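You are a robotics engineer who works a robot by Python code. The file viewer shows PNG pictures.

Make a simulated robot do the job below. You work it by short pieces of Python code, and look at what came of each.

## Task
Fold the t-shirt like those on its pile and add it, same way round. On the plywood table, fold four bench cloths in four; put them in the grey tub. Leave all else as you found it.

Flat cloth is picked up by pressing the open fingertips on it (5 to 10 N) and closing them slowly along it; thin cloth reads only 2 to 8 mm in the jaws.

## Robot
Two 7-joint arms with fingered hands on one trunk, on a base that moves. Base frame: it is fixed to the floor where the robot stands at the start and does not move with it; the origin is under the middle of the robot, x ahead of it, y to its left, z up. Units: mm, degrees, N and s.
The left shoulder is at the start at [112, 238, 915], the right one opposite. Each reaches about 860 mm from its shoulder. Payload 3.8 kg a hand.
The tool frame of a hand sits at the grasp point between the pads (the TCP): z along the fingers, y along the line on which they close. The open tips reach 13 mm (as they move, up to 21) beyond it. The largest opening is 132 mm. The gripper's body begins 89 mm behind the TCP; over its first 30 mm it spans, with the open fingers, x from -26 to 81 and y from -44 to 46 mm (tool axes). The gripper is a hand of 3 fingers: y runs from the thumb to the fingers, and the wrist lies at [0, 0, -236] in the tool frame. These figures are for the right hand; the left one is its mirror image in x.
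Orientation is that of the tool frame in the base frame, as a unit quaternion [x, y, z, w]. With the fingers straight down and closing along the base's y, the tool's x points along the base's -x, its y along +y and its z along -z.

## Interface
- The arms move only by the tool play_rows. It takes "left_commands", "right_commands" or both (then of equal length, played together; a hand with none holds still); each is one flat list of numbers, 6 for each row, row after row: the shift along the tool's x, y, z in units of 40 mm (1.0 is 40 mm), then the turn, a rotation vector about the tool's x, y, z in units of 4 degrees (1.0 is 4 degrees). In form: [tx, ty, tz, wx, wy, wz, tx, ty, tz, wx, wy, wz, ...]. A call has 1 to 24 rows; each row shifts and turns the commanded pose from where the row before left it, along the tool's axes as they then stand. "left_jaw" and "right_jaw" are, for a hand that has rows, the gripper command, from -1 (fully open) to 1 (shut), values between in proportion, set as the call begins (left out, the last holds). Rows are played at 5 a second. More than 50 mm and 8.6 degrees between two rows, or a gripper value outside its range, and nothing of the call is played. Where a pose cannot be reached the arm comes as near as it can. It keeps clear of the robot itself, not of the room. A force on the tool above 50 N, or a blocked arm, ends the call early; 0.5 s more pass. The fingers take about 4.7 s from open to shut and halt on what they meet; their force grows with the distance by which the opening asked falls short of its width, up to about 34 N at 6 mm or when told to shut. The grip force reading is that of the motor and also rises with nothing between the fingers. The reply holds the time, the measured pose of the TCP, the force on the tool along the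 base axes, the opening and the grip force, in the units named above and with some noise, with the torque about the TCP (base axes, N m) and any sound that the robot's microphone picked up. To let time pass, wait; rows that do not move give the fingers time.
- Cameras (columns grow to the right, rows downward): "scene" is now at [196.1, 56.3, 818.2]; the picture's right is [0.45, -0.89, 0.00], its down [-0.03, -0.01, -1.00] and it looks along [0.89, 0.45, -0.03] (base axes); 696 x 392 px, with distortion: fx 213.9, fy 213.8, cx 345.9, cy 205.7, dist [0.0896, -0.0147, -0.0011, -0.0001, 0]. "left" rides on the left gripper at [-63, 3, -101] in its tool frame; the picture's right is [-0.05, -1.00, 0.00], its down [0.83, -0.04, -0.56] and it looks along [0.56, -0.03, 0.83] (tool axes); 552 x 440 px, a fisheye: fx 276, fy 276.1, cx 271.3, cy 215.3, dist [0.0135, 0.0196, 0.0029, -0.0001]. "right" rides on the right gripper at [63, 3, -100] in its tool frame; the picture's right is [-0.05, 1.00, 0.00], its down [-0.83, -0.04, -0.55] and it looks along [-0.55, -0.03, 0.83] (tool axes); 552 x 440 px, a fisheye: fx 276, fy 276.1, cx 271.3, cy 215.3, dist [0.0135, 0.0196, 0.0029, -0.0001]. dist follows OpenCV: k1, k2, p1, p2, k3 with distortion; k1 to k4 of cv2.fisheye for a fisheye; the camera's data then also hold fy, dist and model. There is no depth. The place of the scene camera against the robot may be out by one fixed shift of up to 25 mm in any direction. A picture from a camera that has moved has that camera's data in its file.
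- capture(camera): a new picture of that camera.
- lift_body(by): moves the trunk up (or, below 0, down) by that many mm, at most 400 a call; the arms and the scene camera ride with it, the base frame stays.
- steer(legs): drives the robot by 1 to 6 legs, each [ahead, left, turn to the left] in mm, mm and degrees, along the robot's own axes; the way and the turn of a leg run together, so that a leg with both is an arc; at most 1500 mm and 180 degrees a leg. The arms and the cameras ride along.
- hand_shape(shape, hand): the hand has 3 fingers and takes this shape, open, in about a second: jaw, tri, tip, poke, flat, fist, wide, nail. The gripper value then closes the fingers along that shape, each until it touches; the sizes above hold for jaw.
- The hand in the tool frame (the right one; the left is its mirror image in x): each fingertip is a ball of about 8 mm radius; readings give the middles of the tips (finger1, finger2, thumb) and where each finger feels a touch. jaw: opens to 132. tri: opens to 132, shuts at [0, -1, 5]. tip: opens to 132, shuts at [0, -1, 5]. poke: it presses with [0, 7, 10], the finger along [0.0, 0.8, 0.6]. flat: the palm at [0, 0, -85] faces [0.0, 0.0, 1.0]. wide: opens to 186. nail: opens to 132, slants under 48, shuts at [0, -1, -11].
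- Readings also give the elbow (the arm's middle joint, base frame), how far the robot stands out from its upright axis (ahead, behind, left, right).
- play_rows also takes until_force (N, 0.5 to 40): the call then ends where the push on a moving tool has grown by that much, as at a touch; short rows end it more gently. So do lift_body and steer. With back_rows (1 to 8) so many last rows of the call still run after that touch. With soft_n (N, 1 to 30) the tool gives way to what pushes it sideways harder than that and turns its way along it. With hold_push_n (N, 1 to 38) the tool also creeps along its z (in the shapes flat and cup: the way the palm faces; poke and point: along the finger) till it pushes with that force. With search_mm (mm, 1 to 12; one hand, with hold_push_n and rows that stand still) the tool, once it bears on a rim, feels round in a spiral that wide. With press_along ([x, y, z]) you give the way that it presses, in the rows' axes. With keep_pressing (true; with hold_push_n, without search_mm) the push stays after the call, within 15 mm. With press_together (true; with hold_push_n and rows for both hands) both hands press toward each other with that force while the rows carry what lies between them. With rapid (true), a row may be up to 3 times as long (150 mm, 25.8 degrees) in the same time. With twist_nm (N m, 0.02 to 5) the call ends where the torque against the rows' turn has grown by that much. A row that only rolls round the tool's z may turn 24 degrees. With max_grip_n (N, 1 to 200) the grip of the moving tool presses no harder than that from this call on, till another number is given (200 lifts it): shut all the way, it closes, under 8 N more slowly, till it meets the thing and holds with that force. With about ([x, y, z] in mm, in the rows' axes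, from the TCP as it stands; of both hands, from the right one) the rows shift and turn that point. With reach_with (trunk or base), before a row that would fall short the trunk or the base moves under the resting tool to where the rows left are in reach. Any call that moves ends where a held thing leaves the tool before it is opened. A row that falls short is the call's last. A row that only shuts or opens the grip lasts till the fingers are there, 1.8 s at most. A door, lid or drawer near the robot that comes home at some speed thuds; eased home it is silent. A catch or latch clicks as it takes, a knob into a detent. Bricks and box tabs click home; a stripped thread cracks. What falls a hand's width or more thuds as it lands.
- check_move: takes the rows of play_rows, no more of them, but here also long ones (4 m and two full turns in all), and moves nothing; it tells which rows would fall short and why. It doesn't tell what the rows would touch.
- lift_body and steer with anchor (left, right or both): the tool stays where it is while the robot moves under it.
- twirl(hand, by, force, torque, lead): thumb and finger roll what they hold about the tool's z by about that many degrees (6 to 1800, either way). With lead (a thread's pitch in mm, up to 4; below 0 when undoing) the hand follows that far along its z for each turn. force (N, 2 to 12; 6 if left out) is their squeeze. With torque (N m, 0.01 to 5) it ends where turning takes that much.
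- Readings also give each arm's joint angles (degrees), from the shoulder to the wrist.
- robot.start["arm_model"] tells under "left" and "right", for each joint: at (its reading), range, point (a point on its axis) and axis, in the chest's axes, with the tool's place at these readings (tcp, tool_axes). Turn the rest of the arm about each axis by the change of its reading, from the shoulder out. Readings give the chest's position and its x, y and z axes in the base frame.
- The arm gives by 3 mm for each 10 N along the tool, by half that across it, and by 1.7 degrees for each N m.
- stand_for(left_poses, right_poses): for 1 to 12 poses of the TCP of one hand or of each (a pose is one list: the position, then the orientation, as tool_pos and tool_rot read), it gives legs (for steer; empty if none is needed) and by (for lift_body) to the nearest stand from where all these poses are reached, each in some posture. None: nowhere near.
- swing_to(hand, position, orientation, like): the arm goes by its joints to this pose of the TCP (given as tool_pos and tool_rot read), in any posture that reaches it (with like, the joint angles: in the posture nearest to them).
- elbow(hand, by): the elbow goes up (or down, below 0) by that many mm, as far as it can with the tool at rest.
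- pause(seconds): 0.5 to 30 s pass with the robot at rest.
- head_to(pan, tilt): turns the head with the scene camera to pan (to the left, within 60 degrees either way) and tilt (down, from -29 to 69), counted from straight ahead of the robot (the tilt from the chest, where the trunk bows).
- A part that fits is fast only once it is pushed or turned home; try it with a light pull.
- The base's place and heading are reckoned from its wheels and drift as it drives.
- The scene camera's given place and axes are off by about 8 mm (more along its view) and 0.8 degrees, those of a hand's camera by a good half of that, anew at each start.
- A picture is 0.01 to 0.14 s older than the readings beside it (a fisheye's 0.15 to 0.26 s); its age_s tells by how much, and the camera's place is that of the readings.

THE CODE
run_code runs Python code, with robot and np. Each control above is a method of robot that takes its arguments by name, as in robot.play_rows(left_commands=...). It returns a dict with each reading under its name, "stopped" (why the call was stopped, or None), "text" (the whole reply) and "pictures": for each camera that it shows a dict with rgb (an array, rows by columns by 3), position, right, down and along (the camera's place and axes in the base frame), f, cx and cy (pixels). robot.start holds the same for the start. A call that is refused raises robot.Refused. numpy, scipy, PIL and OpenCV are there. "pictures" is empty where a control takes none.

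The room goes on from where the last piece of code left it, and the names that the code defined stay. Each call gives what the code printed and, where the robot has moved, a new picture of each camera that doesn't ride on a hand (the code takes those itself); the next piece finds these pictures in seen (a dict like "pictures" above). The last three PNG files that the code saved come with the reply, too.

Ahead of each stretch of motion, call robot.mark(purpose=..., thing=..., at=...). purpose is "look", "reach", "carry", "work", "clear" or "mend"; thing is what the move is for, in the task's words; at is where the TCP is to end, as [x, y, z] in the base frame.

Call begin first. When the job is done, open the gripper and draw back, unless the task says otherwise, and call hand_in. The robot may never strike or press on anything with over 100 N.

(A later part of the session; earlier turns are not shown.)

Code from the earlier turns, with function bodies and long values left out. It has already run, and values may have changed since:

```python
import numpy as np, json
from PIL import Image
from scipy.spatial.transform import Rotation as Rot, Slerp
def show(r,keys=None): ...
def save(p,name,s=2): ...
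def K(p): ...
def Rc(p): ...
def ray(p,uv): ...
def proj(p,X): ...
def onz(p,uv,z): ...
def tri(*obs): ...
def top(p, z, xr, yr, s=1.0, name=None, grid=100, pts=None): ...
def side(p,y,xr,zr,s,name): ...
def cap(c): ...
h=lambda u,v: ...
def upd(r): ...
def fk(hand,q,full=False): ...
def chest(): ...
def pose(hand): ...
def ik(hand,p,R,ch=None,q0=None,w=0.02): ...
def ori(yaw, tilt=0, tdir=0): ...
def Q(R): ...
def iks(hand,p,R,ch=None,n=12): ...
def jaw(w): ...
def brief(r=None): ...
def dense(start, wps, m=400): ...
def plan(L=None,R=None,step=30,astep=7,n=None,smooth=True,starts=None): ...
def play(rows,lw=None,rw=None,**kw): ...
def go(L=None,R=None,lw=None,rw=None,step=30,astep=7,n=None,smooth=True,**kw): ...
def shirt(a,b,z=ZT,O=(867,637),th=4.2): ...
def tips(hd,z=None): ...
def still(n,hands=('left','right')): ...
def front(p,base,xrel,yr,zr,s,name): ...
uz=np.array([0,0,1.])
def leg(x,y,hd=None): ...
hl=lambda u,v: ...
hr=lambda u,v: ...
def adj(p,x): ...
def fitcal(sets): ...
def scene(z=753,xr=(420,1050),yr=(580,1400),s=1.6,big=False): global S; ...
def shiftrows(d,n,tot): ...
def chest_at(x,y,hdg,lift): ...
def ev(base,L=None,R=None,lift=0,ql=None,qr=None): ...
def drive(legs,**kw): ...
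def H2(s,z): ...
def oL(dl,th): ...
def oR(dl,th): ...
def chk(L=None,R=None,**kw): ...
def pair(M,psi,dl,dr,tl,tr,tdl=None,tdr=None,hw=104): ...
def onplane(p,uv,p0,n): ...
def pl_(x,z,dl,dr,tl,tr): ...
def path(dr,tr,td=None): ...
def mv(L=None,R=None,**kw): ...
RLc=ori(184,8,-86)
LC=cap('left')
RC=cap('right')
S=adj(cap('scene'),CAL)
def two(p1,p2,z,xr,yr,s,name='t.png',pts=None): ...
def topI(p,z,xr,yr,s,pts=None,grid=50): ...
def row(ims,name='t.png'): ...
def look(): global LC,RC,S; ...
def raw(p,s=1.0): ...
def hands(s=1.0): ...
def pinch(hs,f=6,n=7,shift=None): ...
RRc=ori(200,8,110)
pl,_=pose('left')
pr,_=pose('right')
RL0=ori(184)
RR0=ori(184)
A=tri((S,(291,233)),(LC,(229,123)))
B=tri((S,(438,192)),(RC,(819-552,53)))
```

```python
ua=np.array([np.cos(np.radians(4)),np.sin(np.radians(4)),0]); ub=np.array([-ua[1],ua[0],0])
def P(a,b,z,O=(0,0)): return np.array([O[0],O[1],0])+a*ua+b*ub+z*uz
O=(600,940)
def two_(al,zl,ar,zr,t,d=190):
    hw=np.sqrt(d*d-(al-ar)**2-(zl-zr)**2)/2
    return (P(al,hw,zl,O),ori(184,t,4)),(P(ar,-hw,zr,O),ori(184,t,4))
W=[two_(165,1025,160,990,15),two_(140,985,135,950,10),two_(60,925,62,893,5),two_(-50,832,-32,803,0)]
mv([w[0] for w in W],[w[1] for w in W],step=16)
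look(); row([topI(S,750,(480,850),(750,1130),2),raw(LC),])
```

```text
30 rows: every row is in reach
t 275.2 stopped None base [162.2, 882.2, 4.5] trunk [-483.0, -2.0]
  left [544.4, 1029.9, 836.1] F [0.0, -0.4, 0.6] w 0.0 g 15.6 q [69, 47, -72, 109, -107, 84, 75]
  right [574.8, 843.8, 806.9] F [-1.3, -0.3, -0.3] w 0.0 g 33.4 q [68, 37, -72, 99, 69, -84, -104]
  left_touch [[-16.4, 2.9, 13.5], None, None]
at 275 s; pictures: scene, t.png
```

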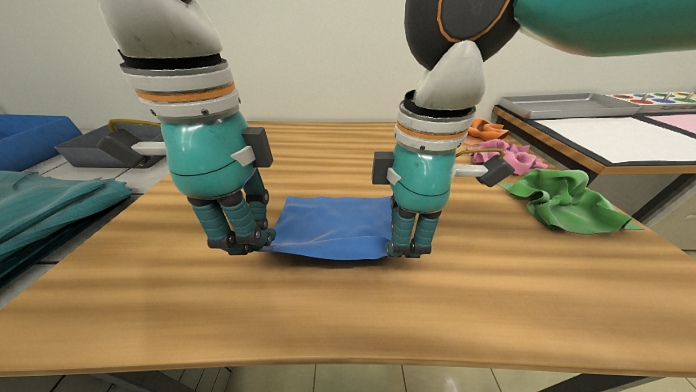

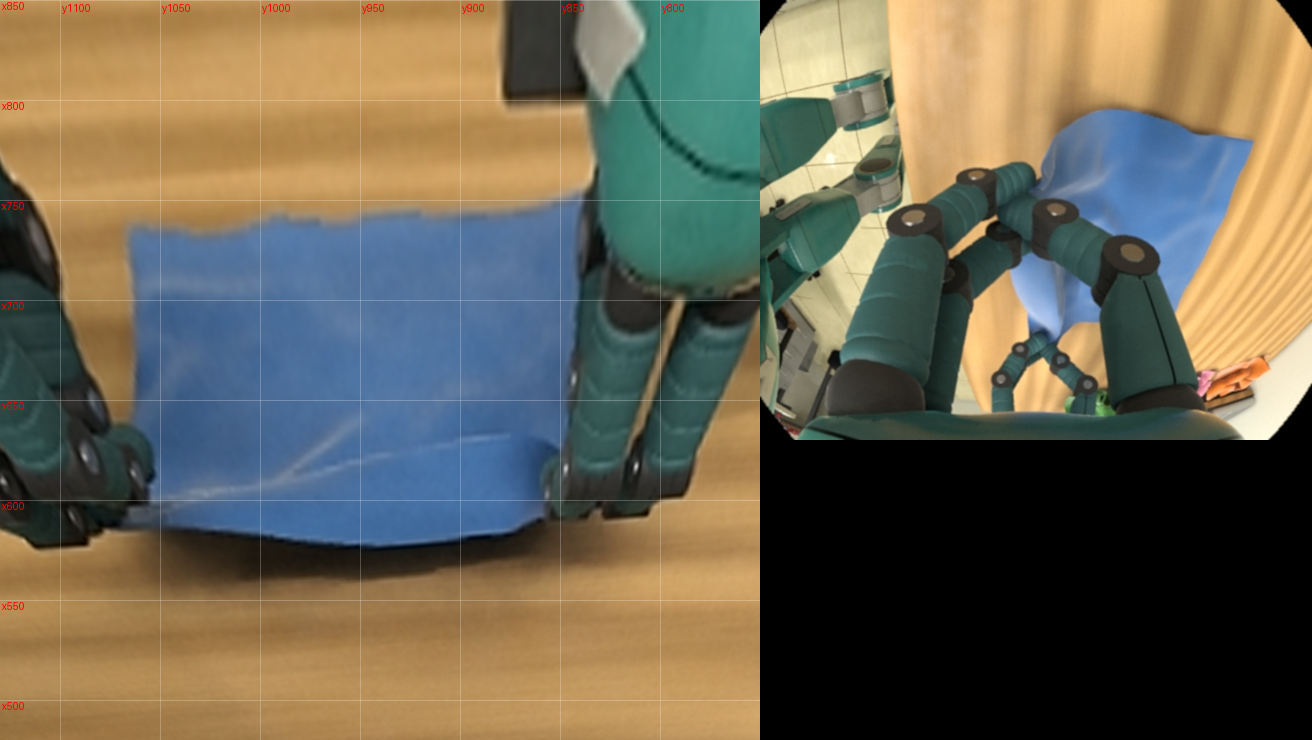

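```python
cl=onz(LC,(1253-760,141),750)[0]; print('far left',cl)
row([topI(RC,750,(520,820),(760,1060),2)],'t2.png')
W=[two_(-20,862,-10,832,0),two_(22,870,22,840,0),two_(90,840,72,820,0),two_(132,782,108,780,0)]
W=[((w[0][0]+i*4*ub,w[0][1]),(w[1][0]+i*4*ub,w[1][1])) for i,w in enumerate(W)]
mv([w[0] for w in W],[w[1] for w in W],step=14)
look(); row([topI(LC,752,(580,800),(880,1120),3,tips('left')),topI(RC,752,(580,800),(780,1020),3,tips('right'))])
```

```text
far left [ 733.40337679 1066.55902311  750.        ]
17 rows: every row is in reach
t 279.8 stopped None base [162.2, 882.2, 4.5] trunk [-483.0, -2.0]
  left [723.8, 1056.3, 780.4] F [-0.1, 0.1, 0.9] w 0.0 g 15.5 q [75, 25, -71, 48, -103, 76, 37]
  right [713.5, 865.5, 779.2] F [-1.1, -0.9, 0.0] w 0.0 g 34.4 q [75, 20, -70, 51, 74, -78, -134]
  left_touch [[-16.4, 2.9, 13.5], None, None]
at 280 s; pictures: scene, t2.png, t.png
```

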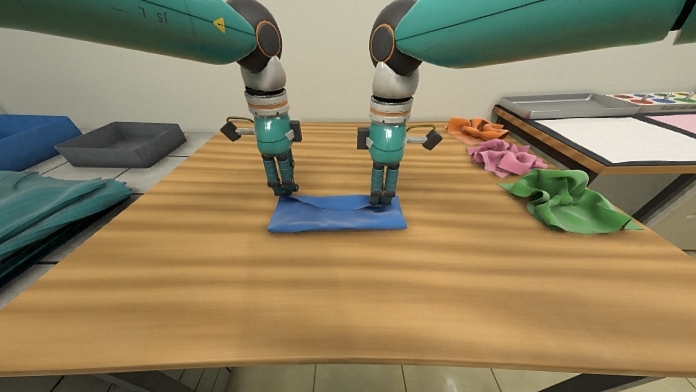

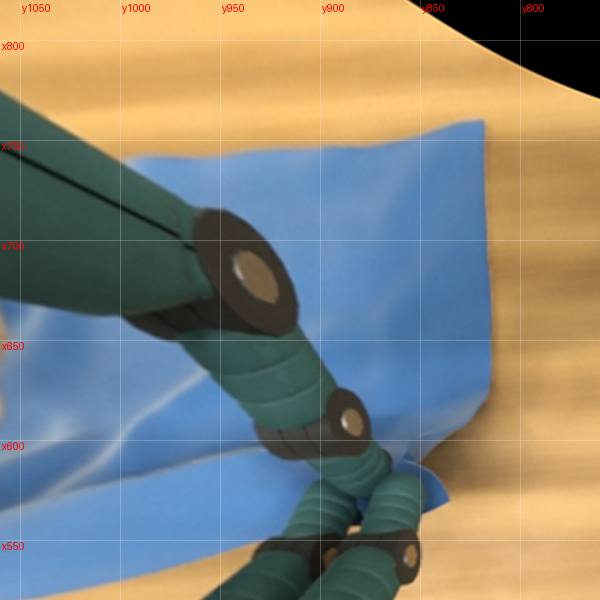

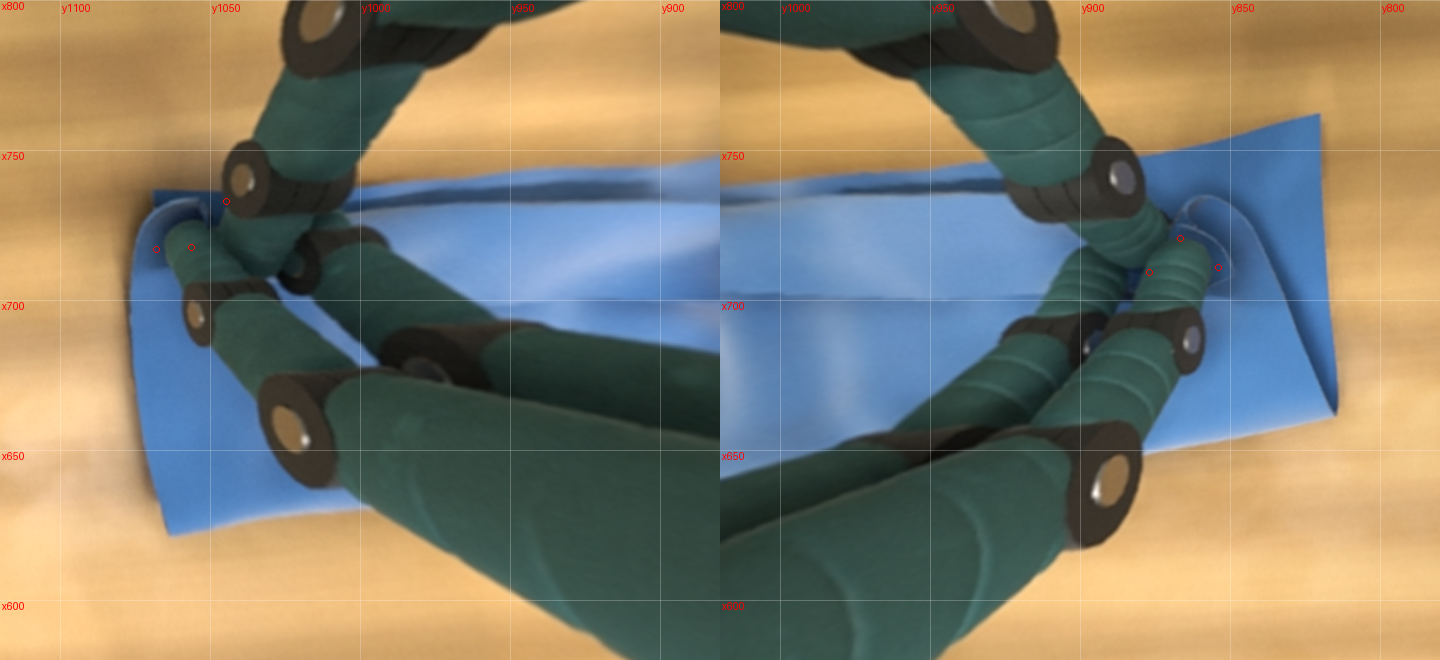

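```python
pl,Rl=pose('left'); pr,Rr_=pose('right')
mv([(pl-22*ua-9*ub+10*uz,Rl),(pl-8*ua-10*ub-2*uz,Rl)],[(pr-46*ua-12*ub+12*uz,Rr_),(pr-27*ua-13*ub-2*uz,Rr_)],step=10,smooth=False)
look(); row([topI(LC,752,(580,800),(880,1120),3,tips('left')),topI(RC,752,(580,800),(780,1020),3,tips('right'))])
```

```text
8 rows: every row is in reach
t 281.9 stopped None base [162.2, 882.2, 4.5] trunk [-483.0, -2.0]
  left [715.9, 1045.2, 779.5] F [-0.1, -0.1, 0.7] w 0.0 g 15.1 q [75, 26, -72, 52, -103, 76, 40]
  right [686.8, 850.3, 777.8] F [-0.7, -0.6, 0.0] w 0.0 g 34.1 q [73, 26, -72, 64, 74, -79, -128]
  left_touch [[-16.4, 2.9, 13.5], None, None]
at 282 s; pictures: scene, t.png
```

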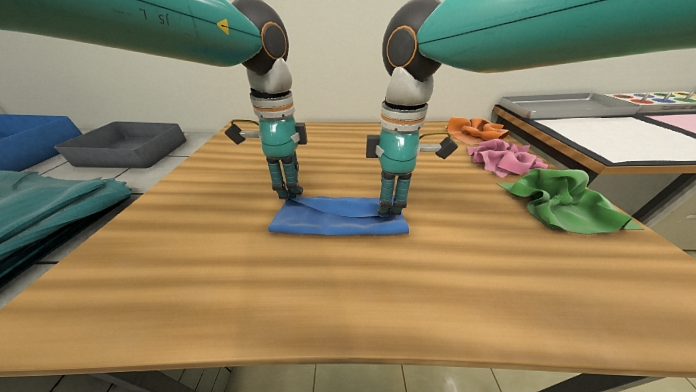

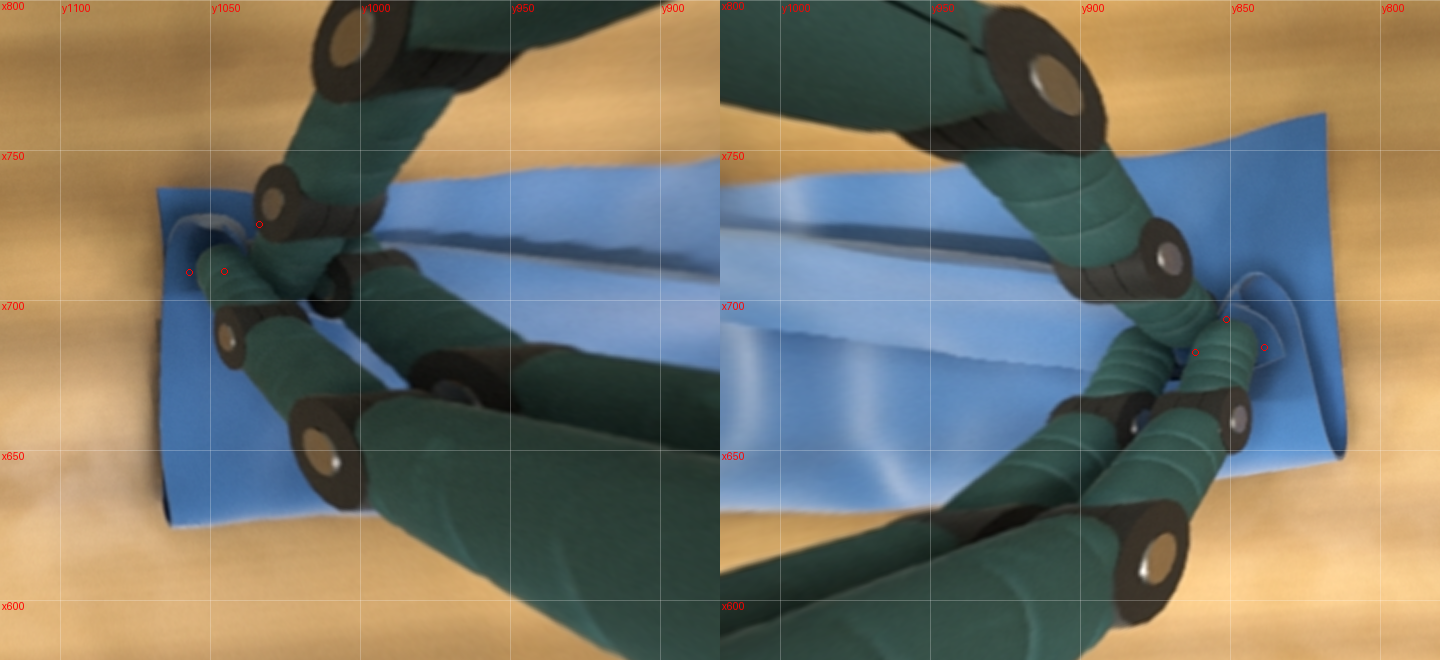

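```python
pl,Rl=pose('left'); pr,Rr_=pose('right')
go([(pl-8*ua-4*uz,Rl)],[(pr-5*ua-3*uz,Rr_)],n=2)
play(still(7),lw=40,rw=40); brief()
look(); row([topI(LC,755,(580,800),(880,1120),3,tips('left')),topI(RC,755,(580,800),(780,1020),3,tips('right'))])
```

```text
t 285.4 stopped None base [162.2, 882.2, 4.5] trunk [-483.0, -2.0]
  left [708.4, 1045.4, 775.2] F [-0.1, 0.2, 1.0] w 40.6 g 0.1 q [74, 27, -72, 55, -104, 76, 42]
  right [682.3, 850.3, 774.4] F [-1.0, -0.6, -0.2] w 41.3 g 0.1 q [72, 26, -72, 65, 73, -78, -127]
  left_touch [[-16.4, 2.9, 13.5], None, None]
at 285 s; pictures: scene, t.png
```

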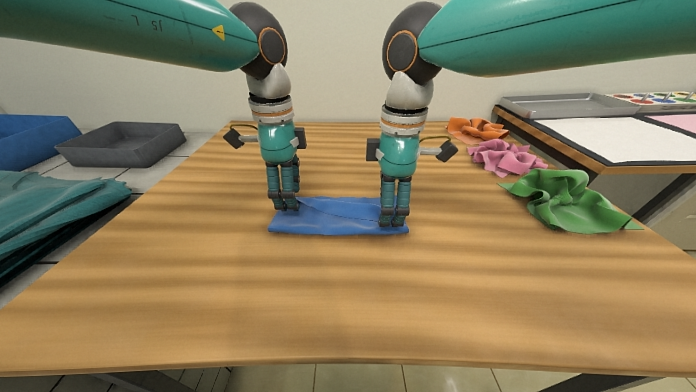

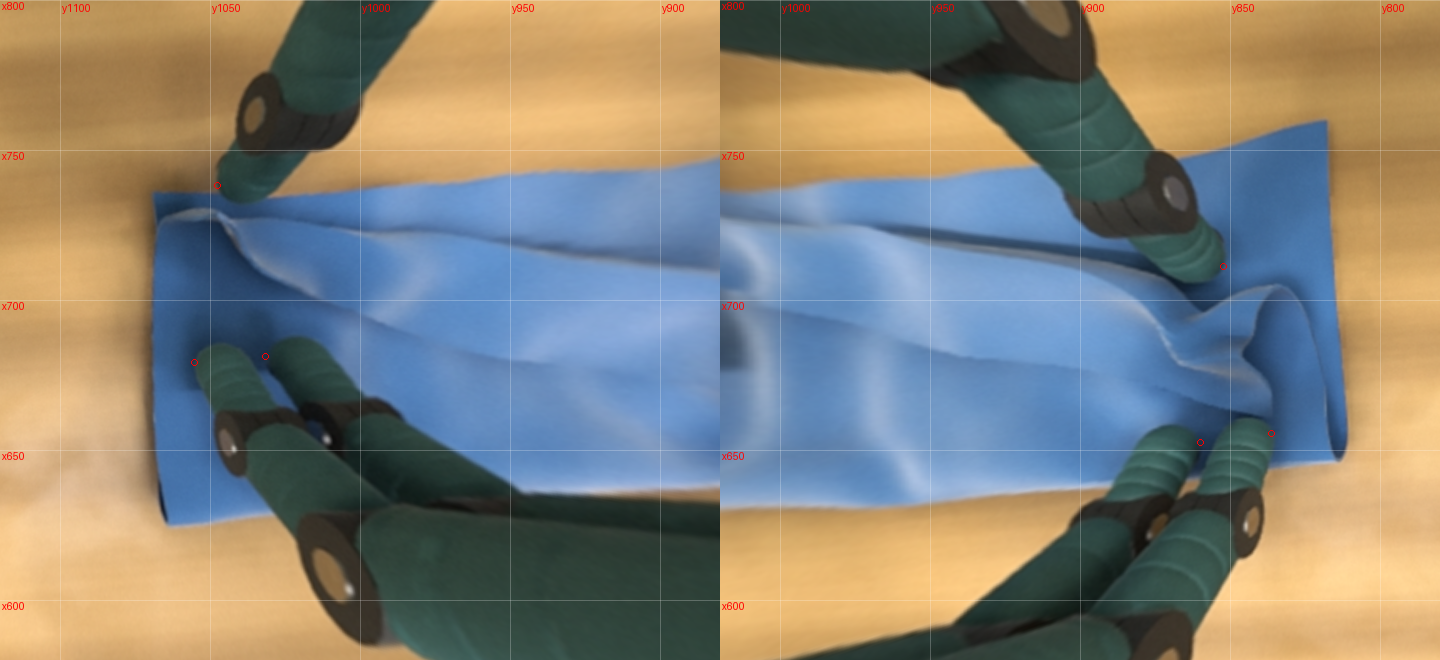

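```python
def fpose(pt,zb,R,w=None,hd='left',which='f'):
    # TCP pose that puts the middle of the finger (or thumb) tips at pt, their underside at zb
    t=np.array([0,(w/2+8)*(1 if which=='f' else -1),4.7]); return (np.array([pt[0],pt[1],zb+8])-R@t,R)
R20=ori(184,20,4); R10=ori(184,10,4)
L=[fpose((690,1025),756,ori(184,5,4),40),fpose((715,1015),755,R10,40),fpose((765,1015),755,R20,40),fpose((770,1015),830,R20,40)]
Rr=[fpose((668,852),757,ori(184,5,4),40),fpose((705,852),755,R10,40),fpose((778,855),755,R20,40),fpose((780,855),830,R20,40)]
mv(L,Rr,step=13,astep=3)
look(); row([topI(S,753,(580,800),(780,1120),3),raw(LC)])
```

```text
16 rows: every row is in reach
t 289.8 stopped None base [162.2, 882.2, 4.5] trunk [-483.0, -2.0]
  left [795.0, 1016.4, 850.5] F [-0.1, 0.1, 0.8] w 40.6 g 0.1 q [81, 26, -73, 56, -114, 67, 49]
  right [805.4, 856.0, 851.4] F [-1.3, -1.0, -0.5] w 41.3 g 0.0 q [79, 26, -70, 57, 63, -69, -130]
  left_touch [[-16.4, 2.9, 13.5], None, None]
at 290 s; pictures: scene, t.png
```

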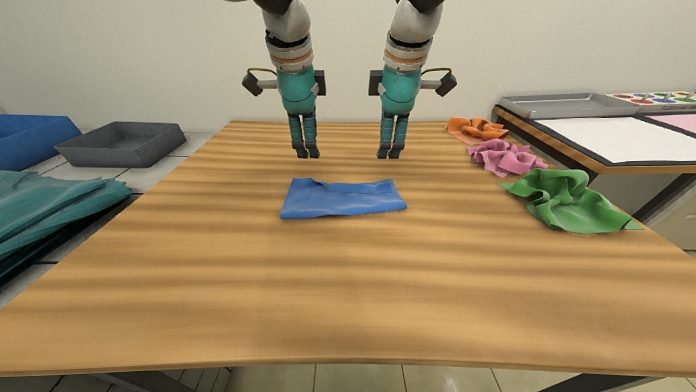

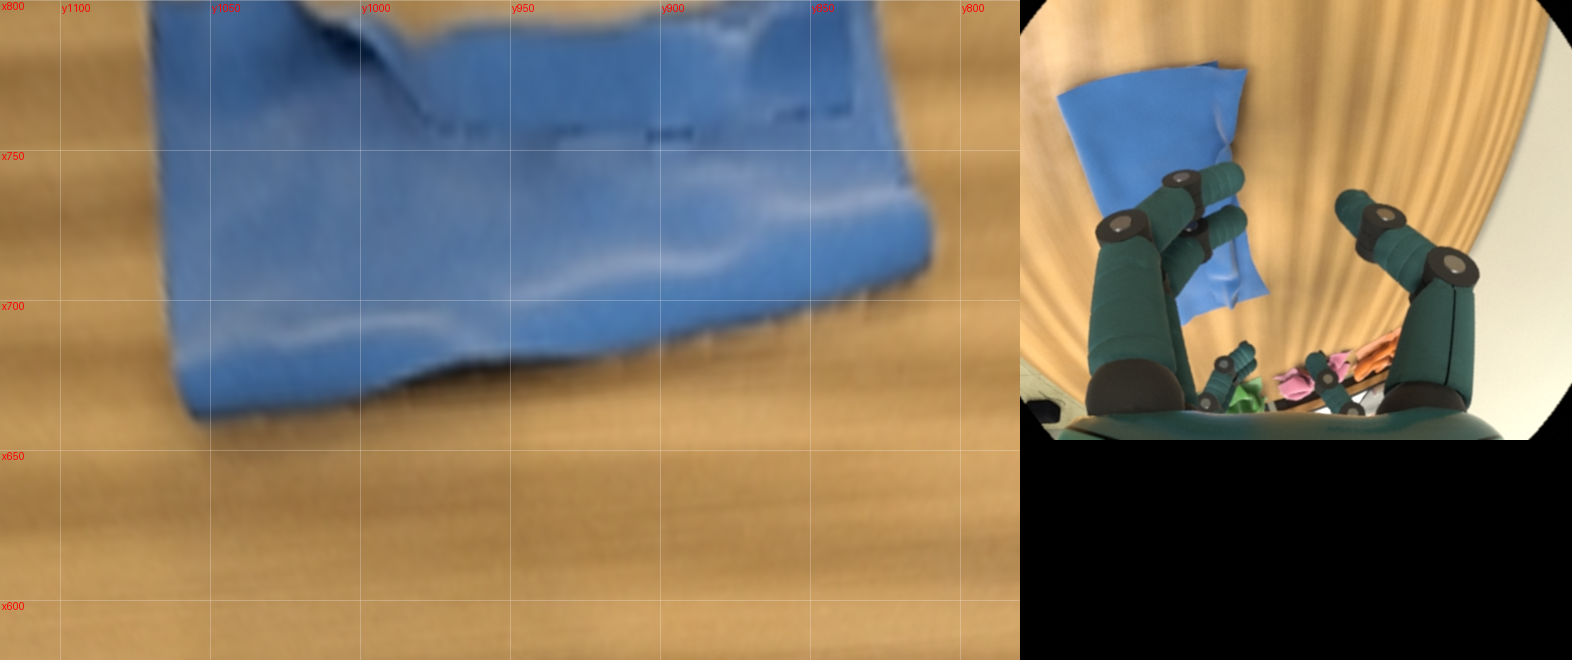

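```python
row([topI(LC,754,(640,860),(790,1090),2.6),topI(RC,754,(640,860),(790,1090),2.6)])
row([Image.fromarray(S['rgb']).crop((270,165,420,230)).resize((900,390),Image.LANCZOS),raw(RC)],'c.png')
```

```text
at 290 s; pictures: t.png, c.png
```

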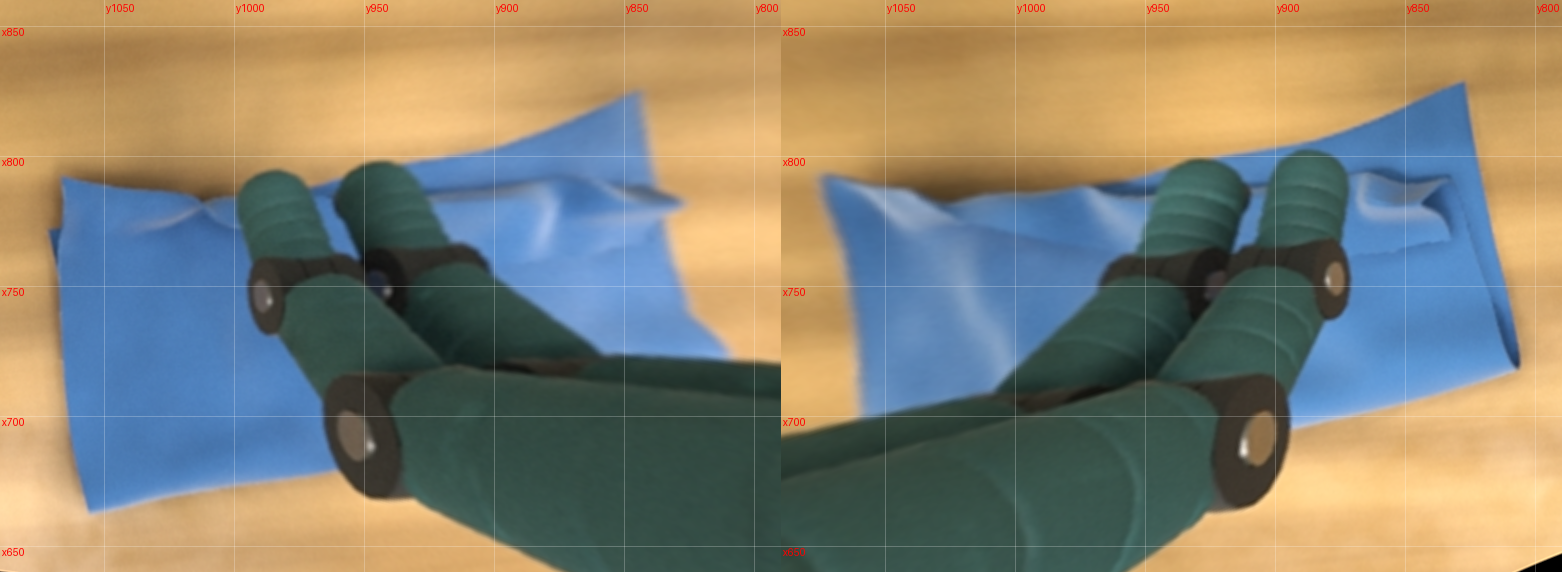

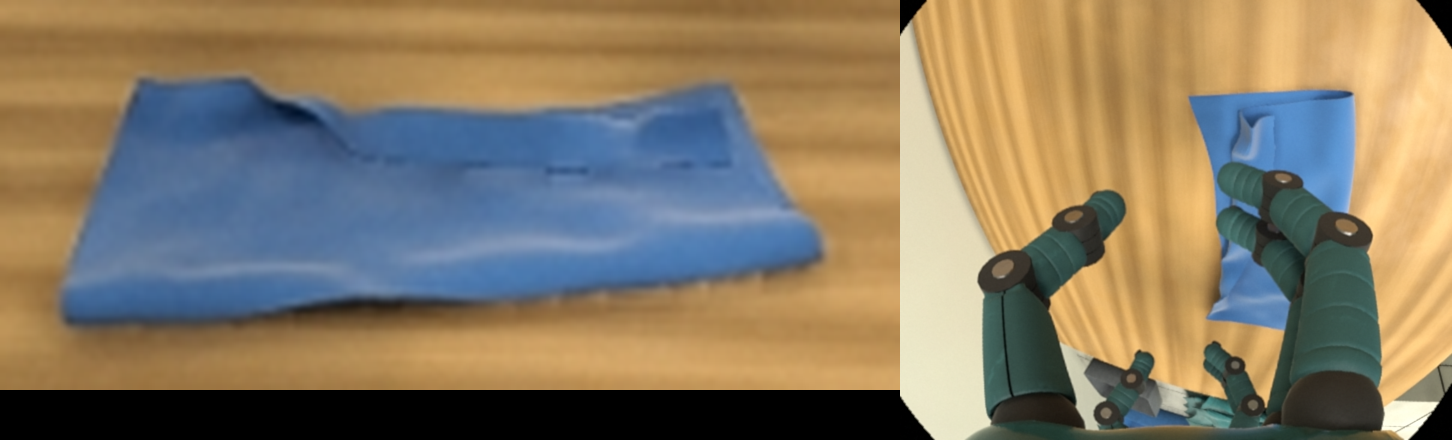

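```python
robot.mark(purpose='mend',thing='blue bench cloth',at=[780,858,764])
drive([leg(262,905,4)],anchor='both')
def lean(yaw,l,ld,t): return Rot.from_rotvec(np.radians(t)*np.array([np.sin(np.radians(yaw-180)),-np.cos(np.radians(yaw-180)),0])).as_matrix()@ori(yaw,l,ld)
RLu=lean(192,9,-78,1.5); RRu=lean(192,9,102,1.5)
a=np.array([722,957,770.]); b=np.array([733,847,770.])
mv([(a+[5,6,35],RLu),(a,RLu)],[(b+[5,-6,35],RRu),(b,RRu)],lw=12,rw=12,step=18)
play(still(6),hold_push_n=5); brief()
hands(1.2)
```

```text
t 292.5 stopped None base [258.8, 907.2, 4.0] trunk [-483.0, -2.0]
  left [791.7, 1016.8, 850.1] F [0.0, 0.1, 1.1] w 40.6 g 0.1 q [76, 37, -75, 89, -121, 74, 71]
  right [801.8, 855.8, 850.9] F [-1.1, -0.6, -0.5] w 41.3 g 0.0 q [74, 39, -73, 91, 57, -75, -110]
  left_touch [[-16.4, 2.9, 13.5], None, None]
8 rows: every row is in reach
t 295.1 stopped None base [259.0, 907.3, 4.0] trunk [-483.0, -2.0]
  left [723.7, 957.8, 776.3] F [-0.1, 0.2, 0.9] w 11.6 g 0.1 q [68, 29, -72, 82, -111, 72, 74]
  right [735.2, 847.5, 777.2] F [-0.7, -0.9, -0.2] w 12.6 g 0.2 q [66, 39, -71, 86, 75, -71, -130]
  left_touch [[-16.4, 2.9, 13.5], None, None]
t 296.8 stopped None base [259.0, 907.3, 4.0] trunk [-483.0, -2.0]
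  left [724.1, 957.4, 769.8] F [0.0, 0.2, 0.9] w 11.6 g 0.0 q [68, 29, -73, 82, -111, 71, 73]
  right [735.0, 849.5, 765.3] F [-2.1, -0.9, 3.2] w 12.7 g 0.1 q [65, 38, -72, 84, 74, -70, -130]
  left_touch [[-16.4, 2.9, 13.5], None, None]
at 297 s; pictures: scene, h.png
```

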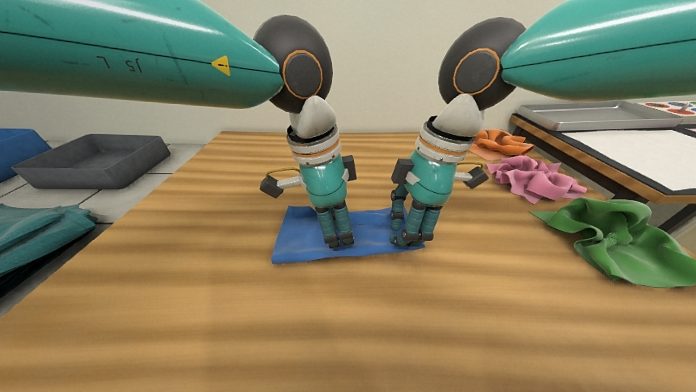

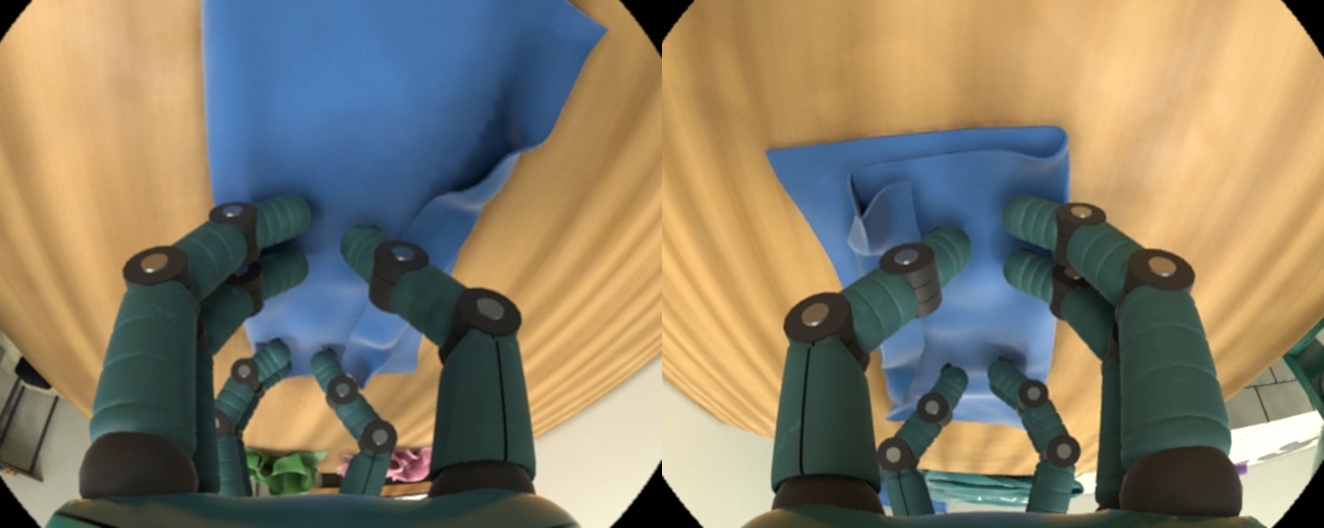

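```python
pl,Rl=pose('left'); go(L=[(pl+[0,0,-5],Rl)],n=1)
play(still(3),hold_push_n=5); brief()
d=np.array([np.cos(np.radians(12)),np.sin(np.radians(12)),0])
play(shiftrows({'left':44*d,'right':48*d},17,18),lw=100,rw=108,hold_push_n=4); brief()
hands(1.2)
```

```text
t 298.2 stopped None base [259.0, 907.3, 4.0] trunk [-483.0, -2.0]
  left [723.6, 957.1, 765.1] F [-0.8, 0.8, 5.5] w 11.3 g 0.1 q [68, 28, -73, 81, -112, 71, 73]
  right [734.6, 849.7, 764.8] F [-1.9, -1.1, 4.3] w 13.1 g 0.0 q [65, 38, -72, 84, 74, -70, -130]
  left_touch [[-16.4, 2.9, 13.5], None, None]
t 302.3 stopped None base [259.0, 907.3, 4.0] trunk [-483.0, -2.0]
  left [767.4, 966.3, 766.4] F [-0.4, 0.3, 2.4] w 99.4 g 0.1 q [70, 25, -71, 68, -108, 70, 63]
  right [781.0, 860.2, 766.8] F [-1.3, -0.9, 2.6] w 107.8 g 0.1 q [68, 32, -70, 69, 77, -70, -140]
  left_touch [[-16.4, 2.9, 13.5], None, None]
at 302 s; pictures: scene, h.png
```

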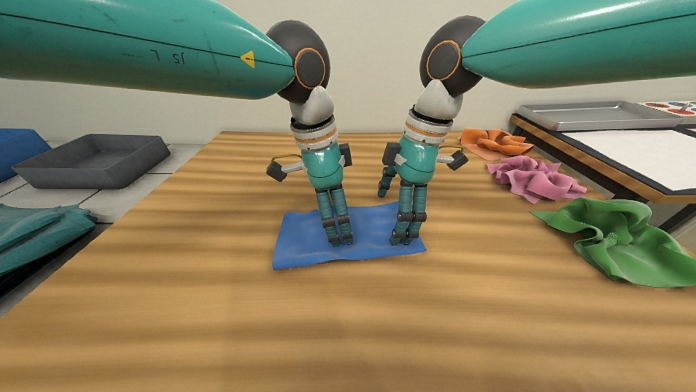

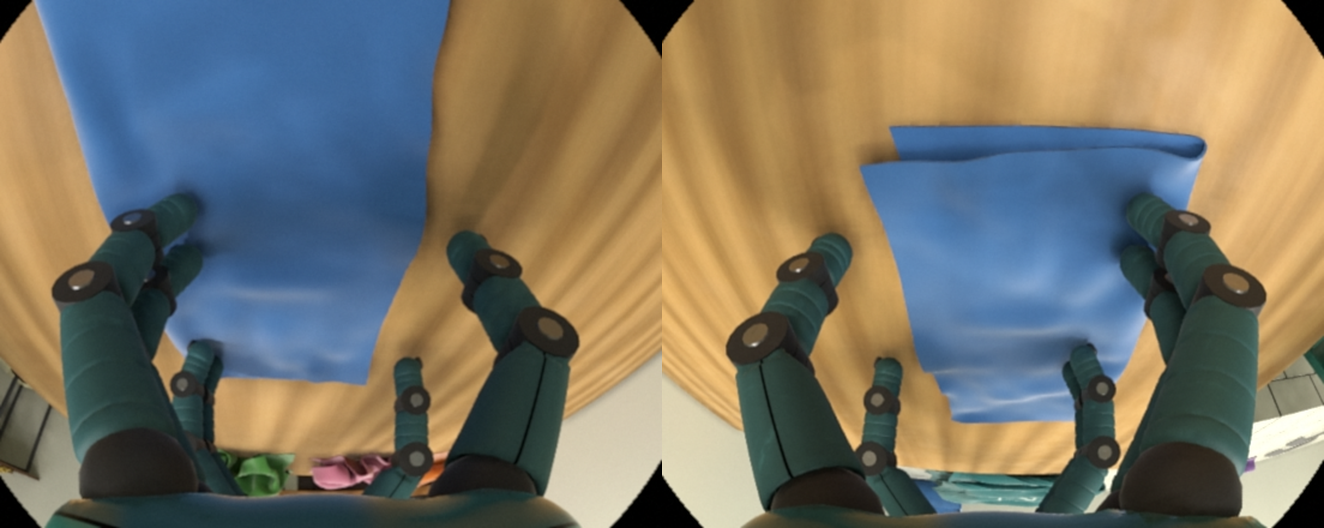

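```python
robot.mark(purpose='reach',thing='blue bench cloth',at=[750,940,765])
pl,Rl=pose('left'); pr,Rr_=pose('right')
mv([(pl+[0,0,50],Rl),(np.array([745,942,870.]),ori(102))],[(pr+[0,-15,50],Rr_),(np.array([690,690,900.]),ori(184))],lw=50,rw=26,step=25,astep=8)
look(); row([topI(S,753,(640,860),(790,1090),2.6),topI(LC,753,(640,860),(790,1090),2.6,tips('left'))])
```

```text
14 rows: every row is in reach
t 306.3 stopped None base [259.0, 907.3, 4.0] trunk [-483.0, -2.0]
  left [745.3, 942.1, 868.6] F [-0.1, 0.5, 1.0] w 49.7 g 0.1 q [84, 25, -75, 74, -98, 83, -16]
  right [691.0, 689.6, 897.5] F [-0.8, -0.2, -0.1] w 26.6 g 0.0 q [68, 68, -64, 111, 83, -84, -122]
  left_touch [[-16.4, 2.9, 13.5], None, None]
at 306 s; pictures: scene, t.png
```

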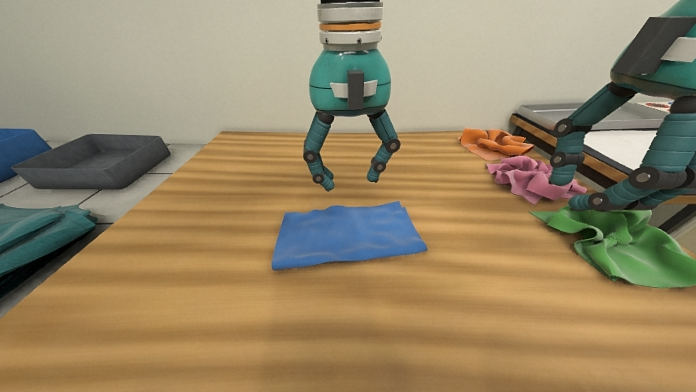

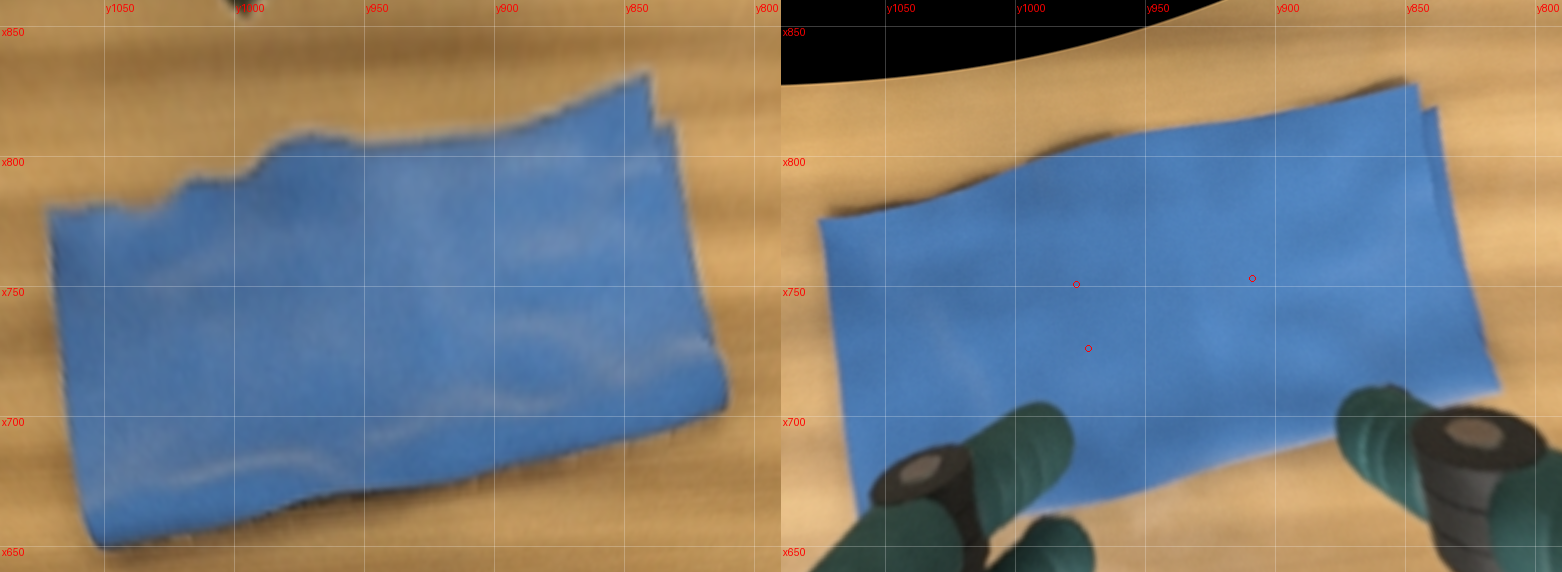

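```python
R103=ori(103)
mv([(np.array([742,947,767.]),R103)],step=20)
pinch(('left',),f=7,n=11)
pl,_=pose('left')
robot.mark(purpose='work',thing='blue bench cloth',at=[640,960,790])
mv([(pl+[0,0,60],R103),(pl+[0,0,140],R103)],step=15)
look(); row([Image.fromarray(S['rgb']).crop((230,60,470,280)).resize((480,440),Image.LANCZOS),raw(LC)],'h.png')
```

```text
6 rows: every row is in reach
t 308.0 stopped None base [259.0, 907.3, 4.0] trunk [-483.0, -2.0]
  left [741.7, 947.7, 767.6] F [0.1, 0.4, 1.1] w 49.7 g 0.0 q [77, 20, -80, 66, -104, 75, -19]
  right [691.1, 689.6, 898.0] F [-0.5, -0.7, 0.2] w 26.6 g 0.1 q [68, 68, -64, 111, 83, -84, -122]
  left_touch [[-16.4, 2.9, 13.5], None, None]
touch [('left', 763.7, 8.8)]
t 314.4 stopped None base [259.0, 907.3, 4.0] trunk [-483.0, -2.0]
  left [741.8, 947.2, 763.8] F [-1.1, 1.2, 6.9] w 0.0 g 33.5 q [76, 19, -80, 65, -104, 74, -19]
  right [690.6, 689.7, 898.0] F [-0.4, -0.8, -0.1] w 26.6 g 0.1 q [68, 68, -64, 111, 83, -84, -122]
  left_touch [[-16.4, 2.9, 13.5], None, None]
10 rows: every row is in reach
t 318.0 stopped None base [259.0, 907.3, 4.0] trunk [-484.0, -2.0]
  left [742.7, 947.5, 899.9] F [0.0, 0.4, 0.5] w 0.0 g 34.1 q [87, 27, -74, 77, -96, 86, -14]
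  right [690.5, 690.0, 898.9] F [-0.6, -0.6, -0.3] w 26.6 g 0.1 q [68, 68, -64, 112, 84, -84, -122]
  left_touch [[-16.4, 2.9, 13.5], None, None]
at 319 s; pictures: scene, h.png
```

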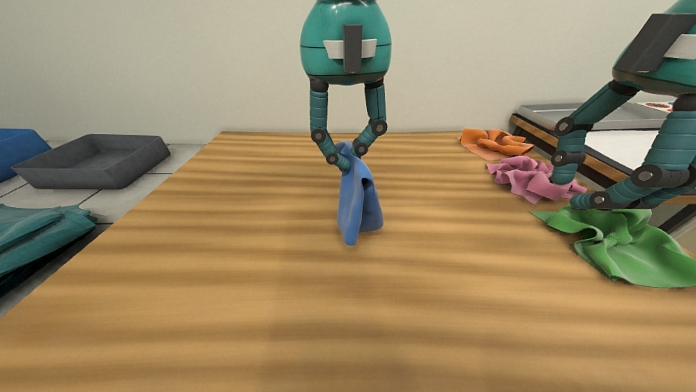

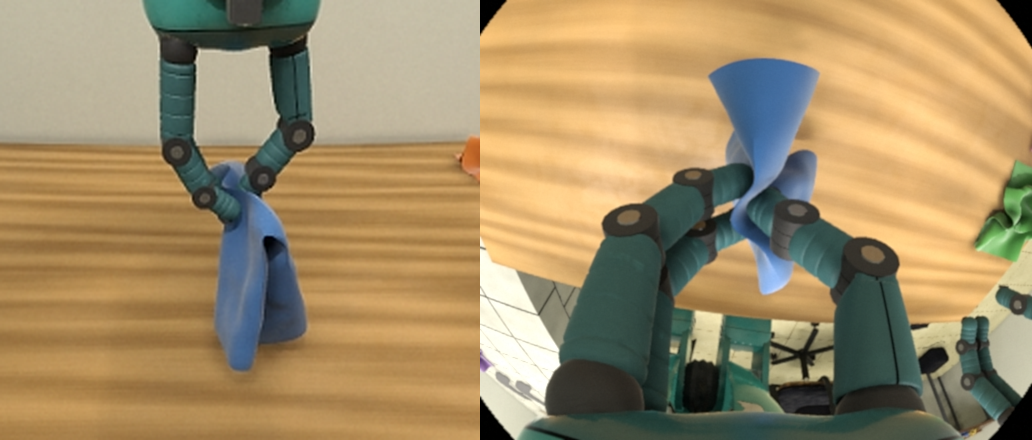

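```python
mv([(np.array([790,960,895.]),ori(150,15,4)),(np.array([790,965,860.]),ori(184,35,4)),(np.array([740,962,815.]),ori(184,45,4)),(np.array([660,957,787.]),ori(184,50,4))],step=15,astep=6)
look(); row([Image.fromarray(S['rgb']).crop((230,100,470,320)).resize((480,440),Image.LANCZOS),raw(LC),topI(LC,756,(620,840),(850,1070),2)],'h.png')
```

```text
25 rows: every row is in reach
t 325.6 stopped None base [259.0, 907.3, 4.0] trunk [-484.0, -2.0]
  left [658.3, 956.1, 788.1] F [0.4, 0.7, 1.1] w 0.0 g 34.1 q [81, 21, -113, 113, -164, 92, 132]
  right [690.7, 689.9, 898.7] F [-0.7, -0.8, 0.1] w 26.6 g 0.0 q [68, 68, -64, 111, 84, -84, -122]
  left_touch [[-16.4, 2.9, 13.5], None, None]
at 326 s; pictures: scene, h.png
```

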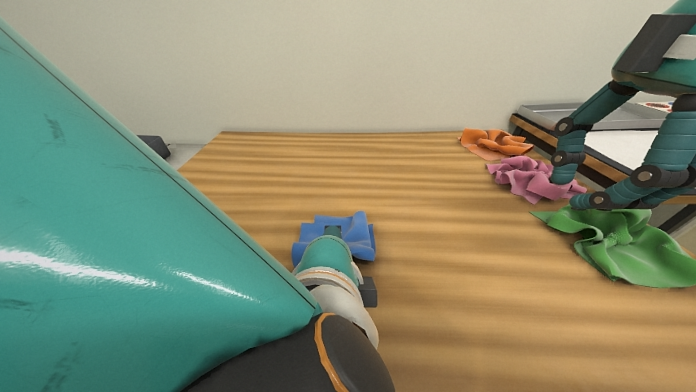

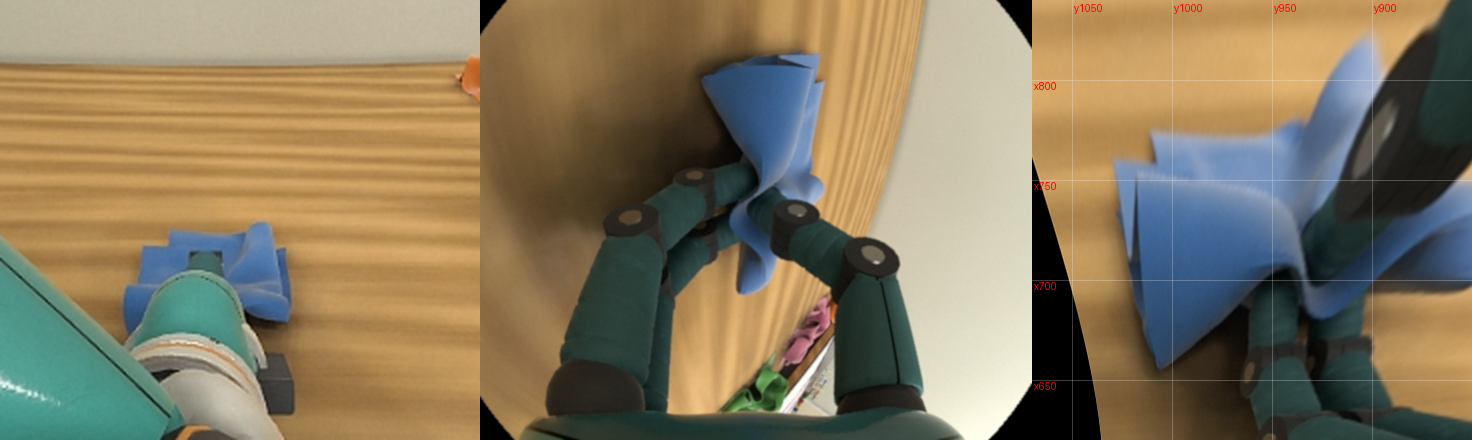

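```python
pl,Rl=pose('left')
robot.mark(purpose='clear',thing='blue bench cloth',at=[690,965,880])
go(L=[(pl+[0,0,-8],Rl)],n=1)
play(still(6,('left',)),lw=26); pl,Rl=pose('left')
mv([(pl+[-25,0,25],Rl),(np.array([670,975,870.]),ori(184,15,4))],step=15,astep=6)
look(); row([Image.fromarray(S['rgb']).crop((250,150,430,315)).resize((480,440),Image.LANCZOS),raw(LC),topI(LC,756,(620,840),(850,1070),2)],'h.png')
```

```text
9 rows: every row is in reach
t 331.4 stopped None base [259.0, 907.3, 4.0] trunk [-484.0, -2.0]
  left [670.7, 975.6, 869.4] F [0.1, 0.5, 0.9] w 26.8 g 0.0 q [95, 38, -96, 111, -110, 68, 99]
  right [690.7, 689.9, 898.8] F [-0.6, -0.8, 0.3] w 26.6 g 0.1 q [68, 68, -64, 112, 84, -84, -122]
  left_touch [[-16.4, 2.9, 13.5], None, None]
at 331 s; pictures: scene, h.png
```

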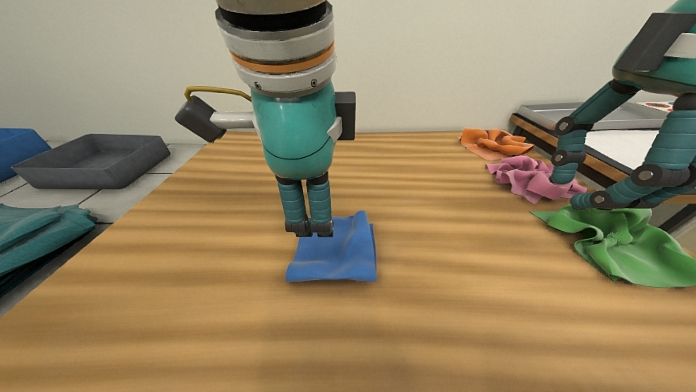

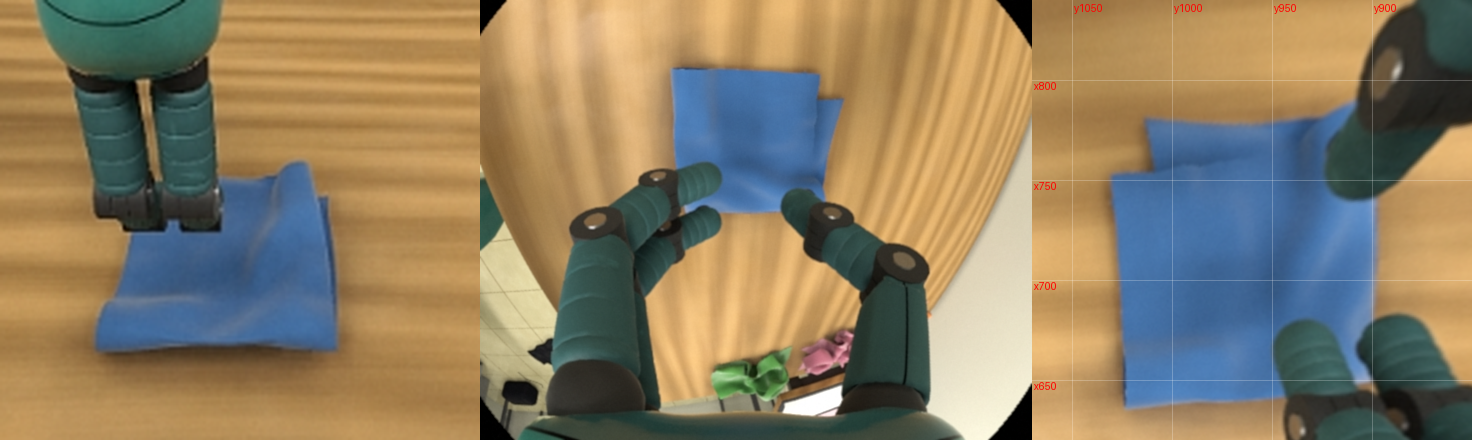

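```python
def crop(p,X,r,size=520):
    u,v=proj(p,X)[0]; d=np.linalg.norm(np.array(X)-p['position']); k=r*p['f']/d
    return Image.fromarray(p['rgb']).crop((int(u-k),int(v-k),int(u+k),int(v+k))).resize((size,size),Image.LANCZOS)
X=(712,965,755); row([crop(LC,X,110),crop(RC,X,110),crop(S,X,110)],'h.png')
```

```text
at 331 s; pictures: h.png
```

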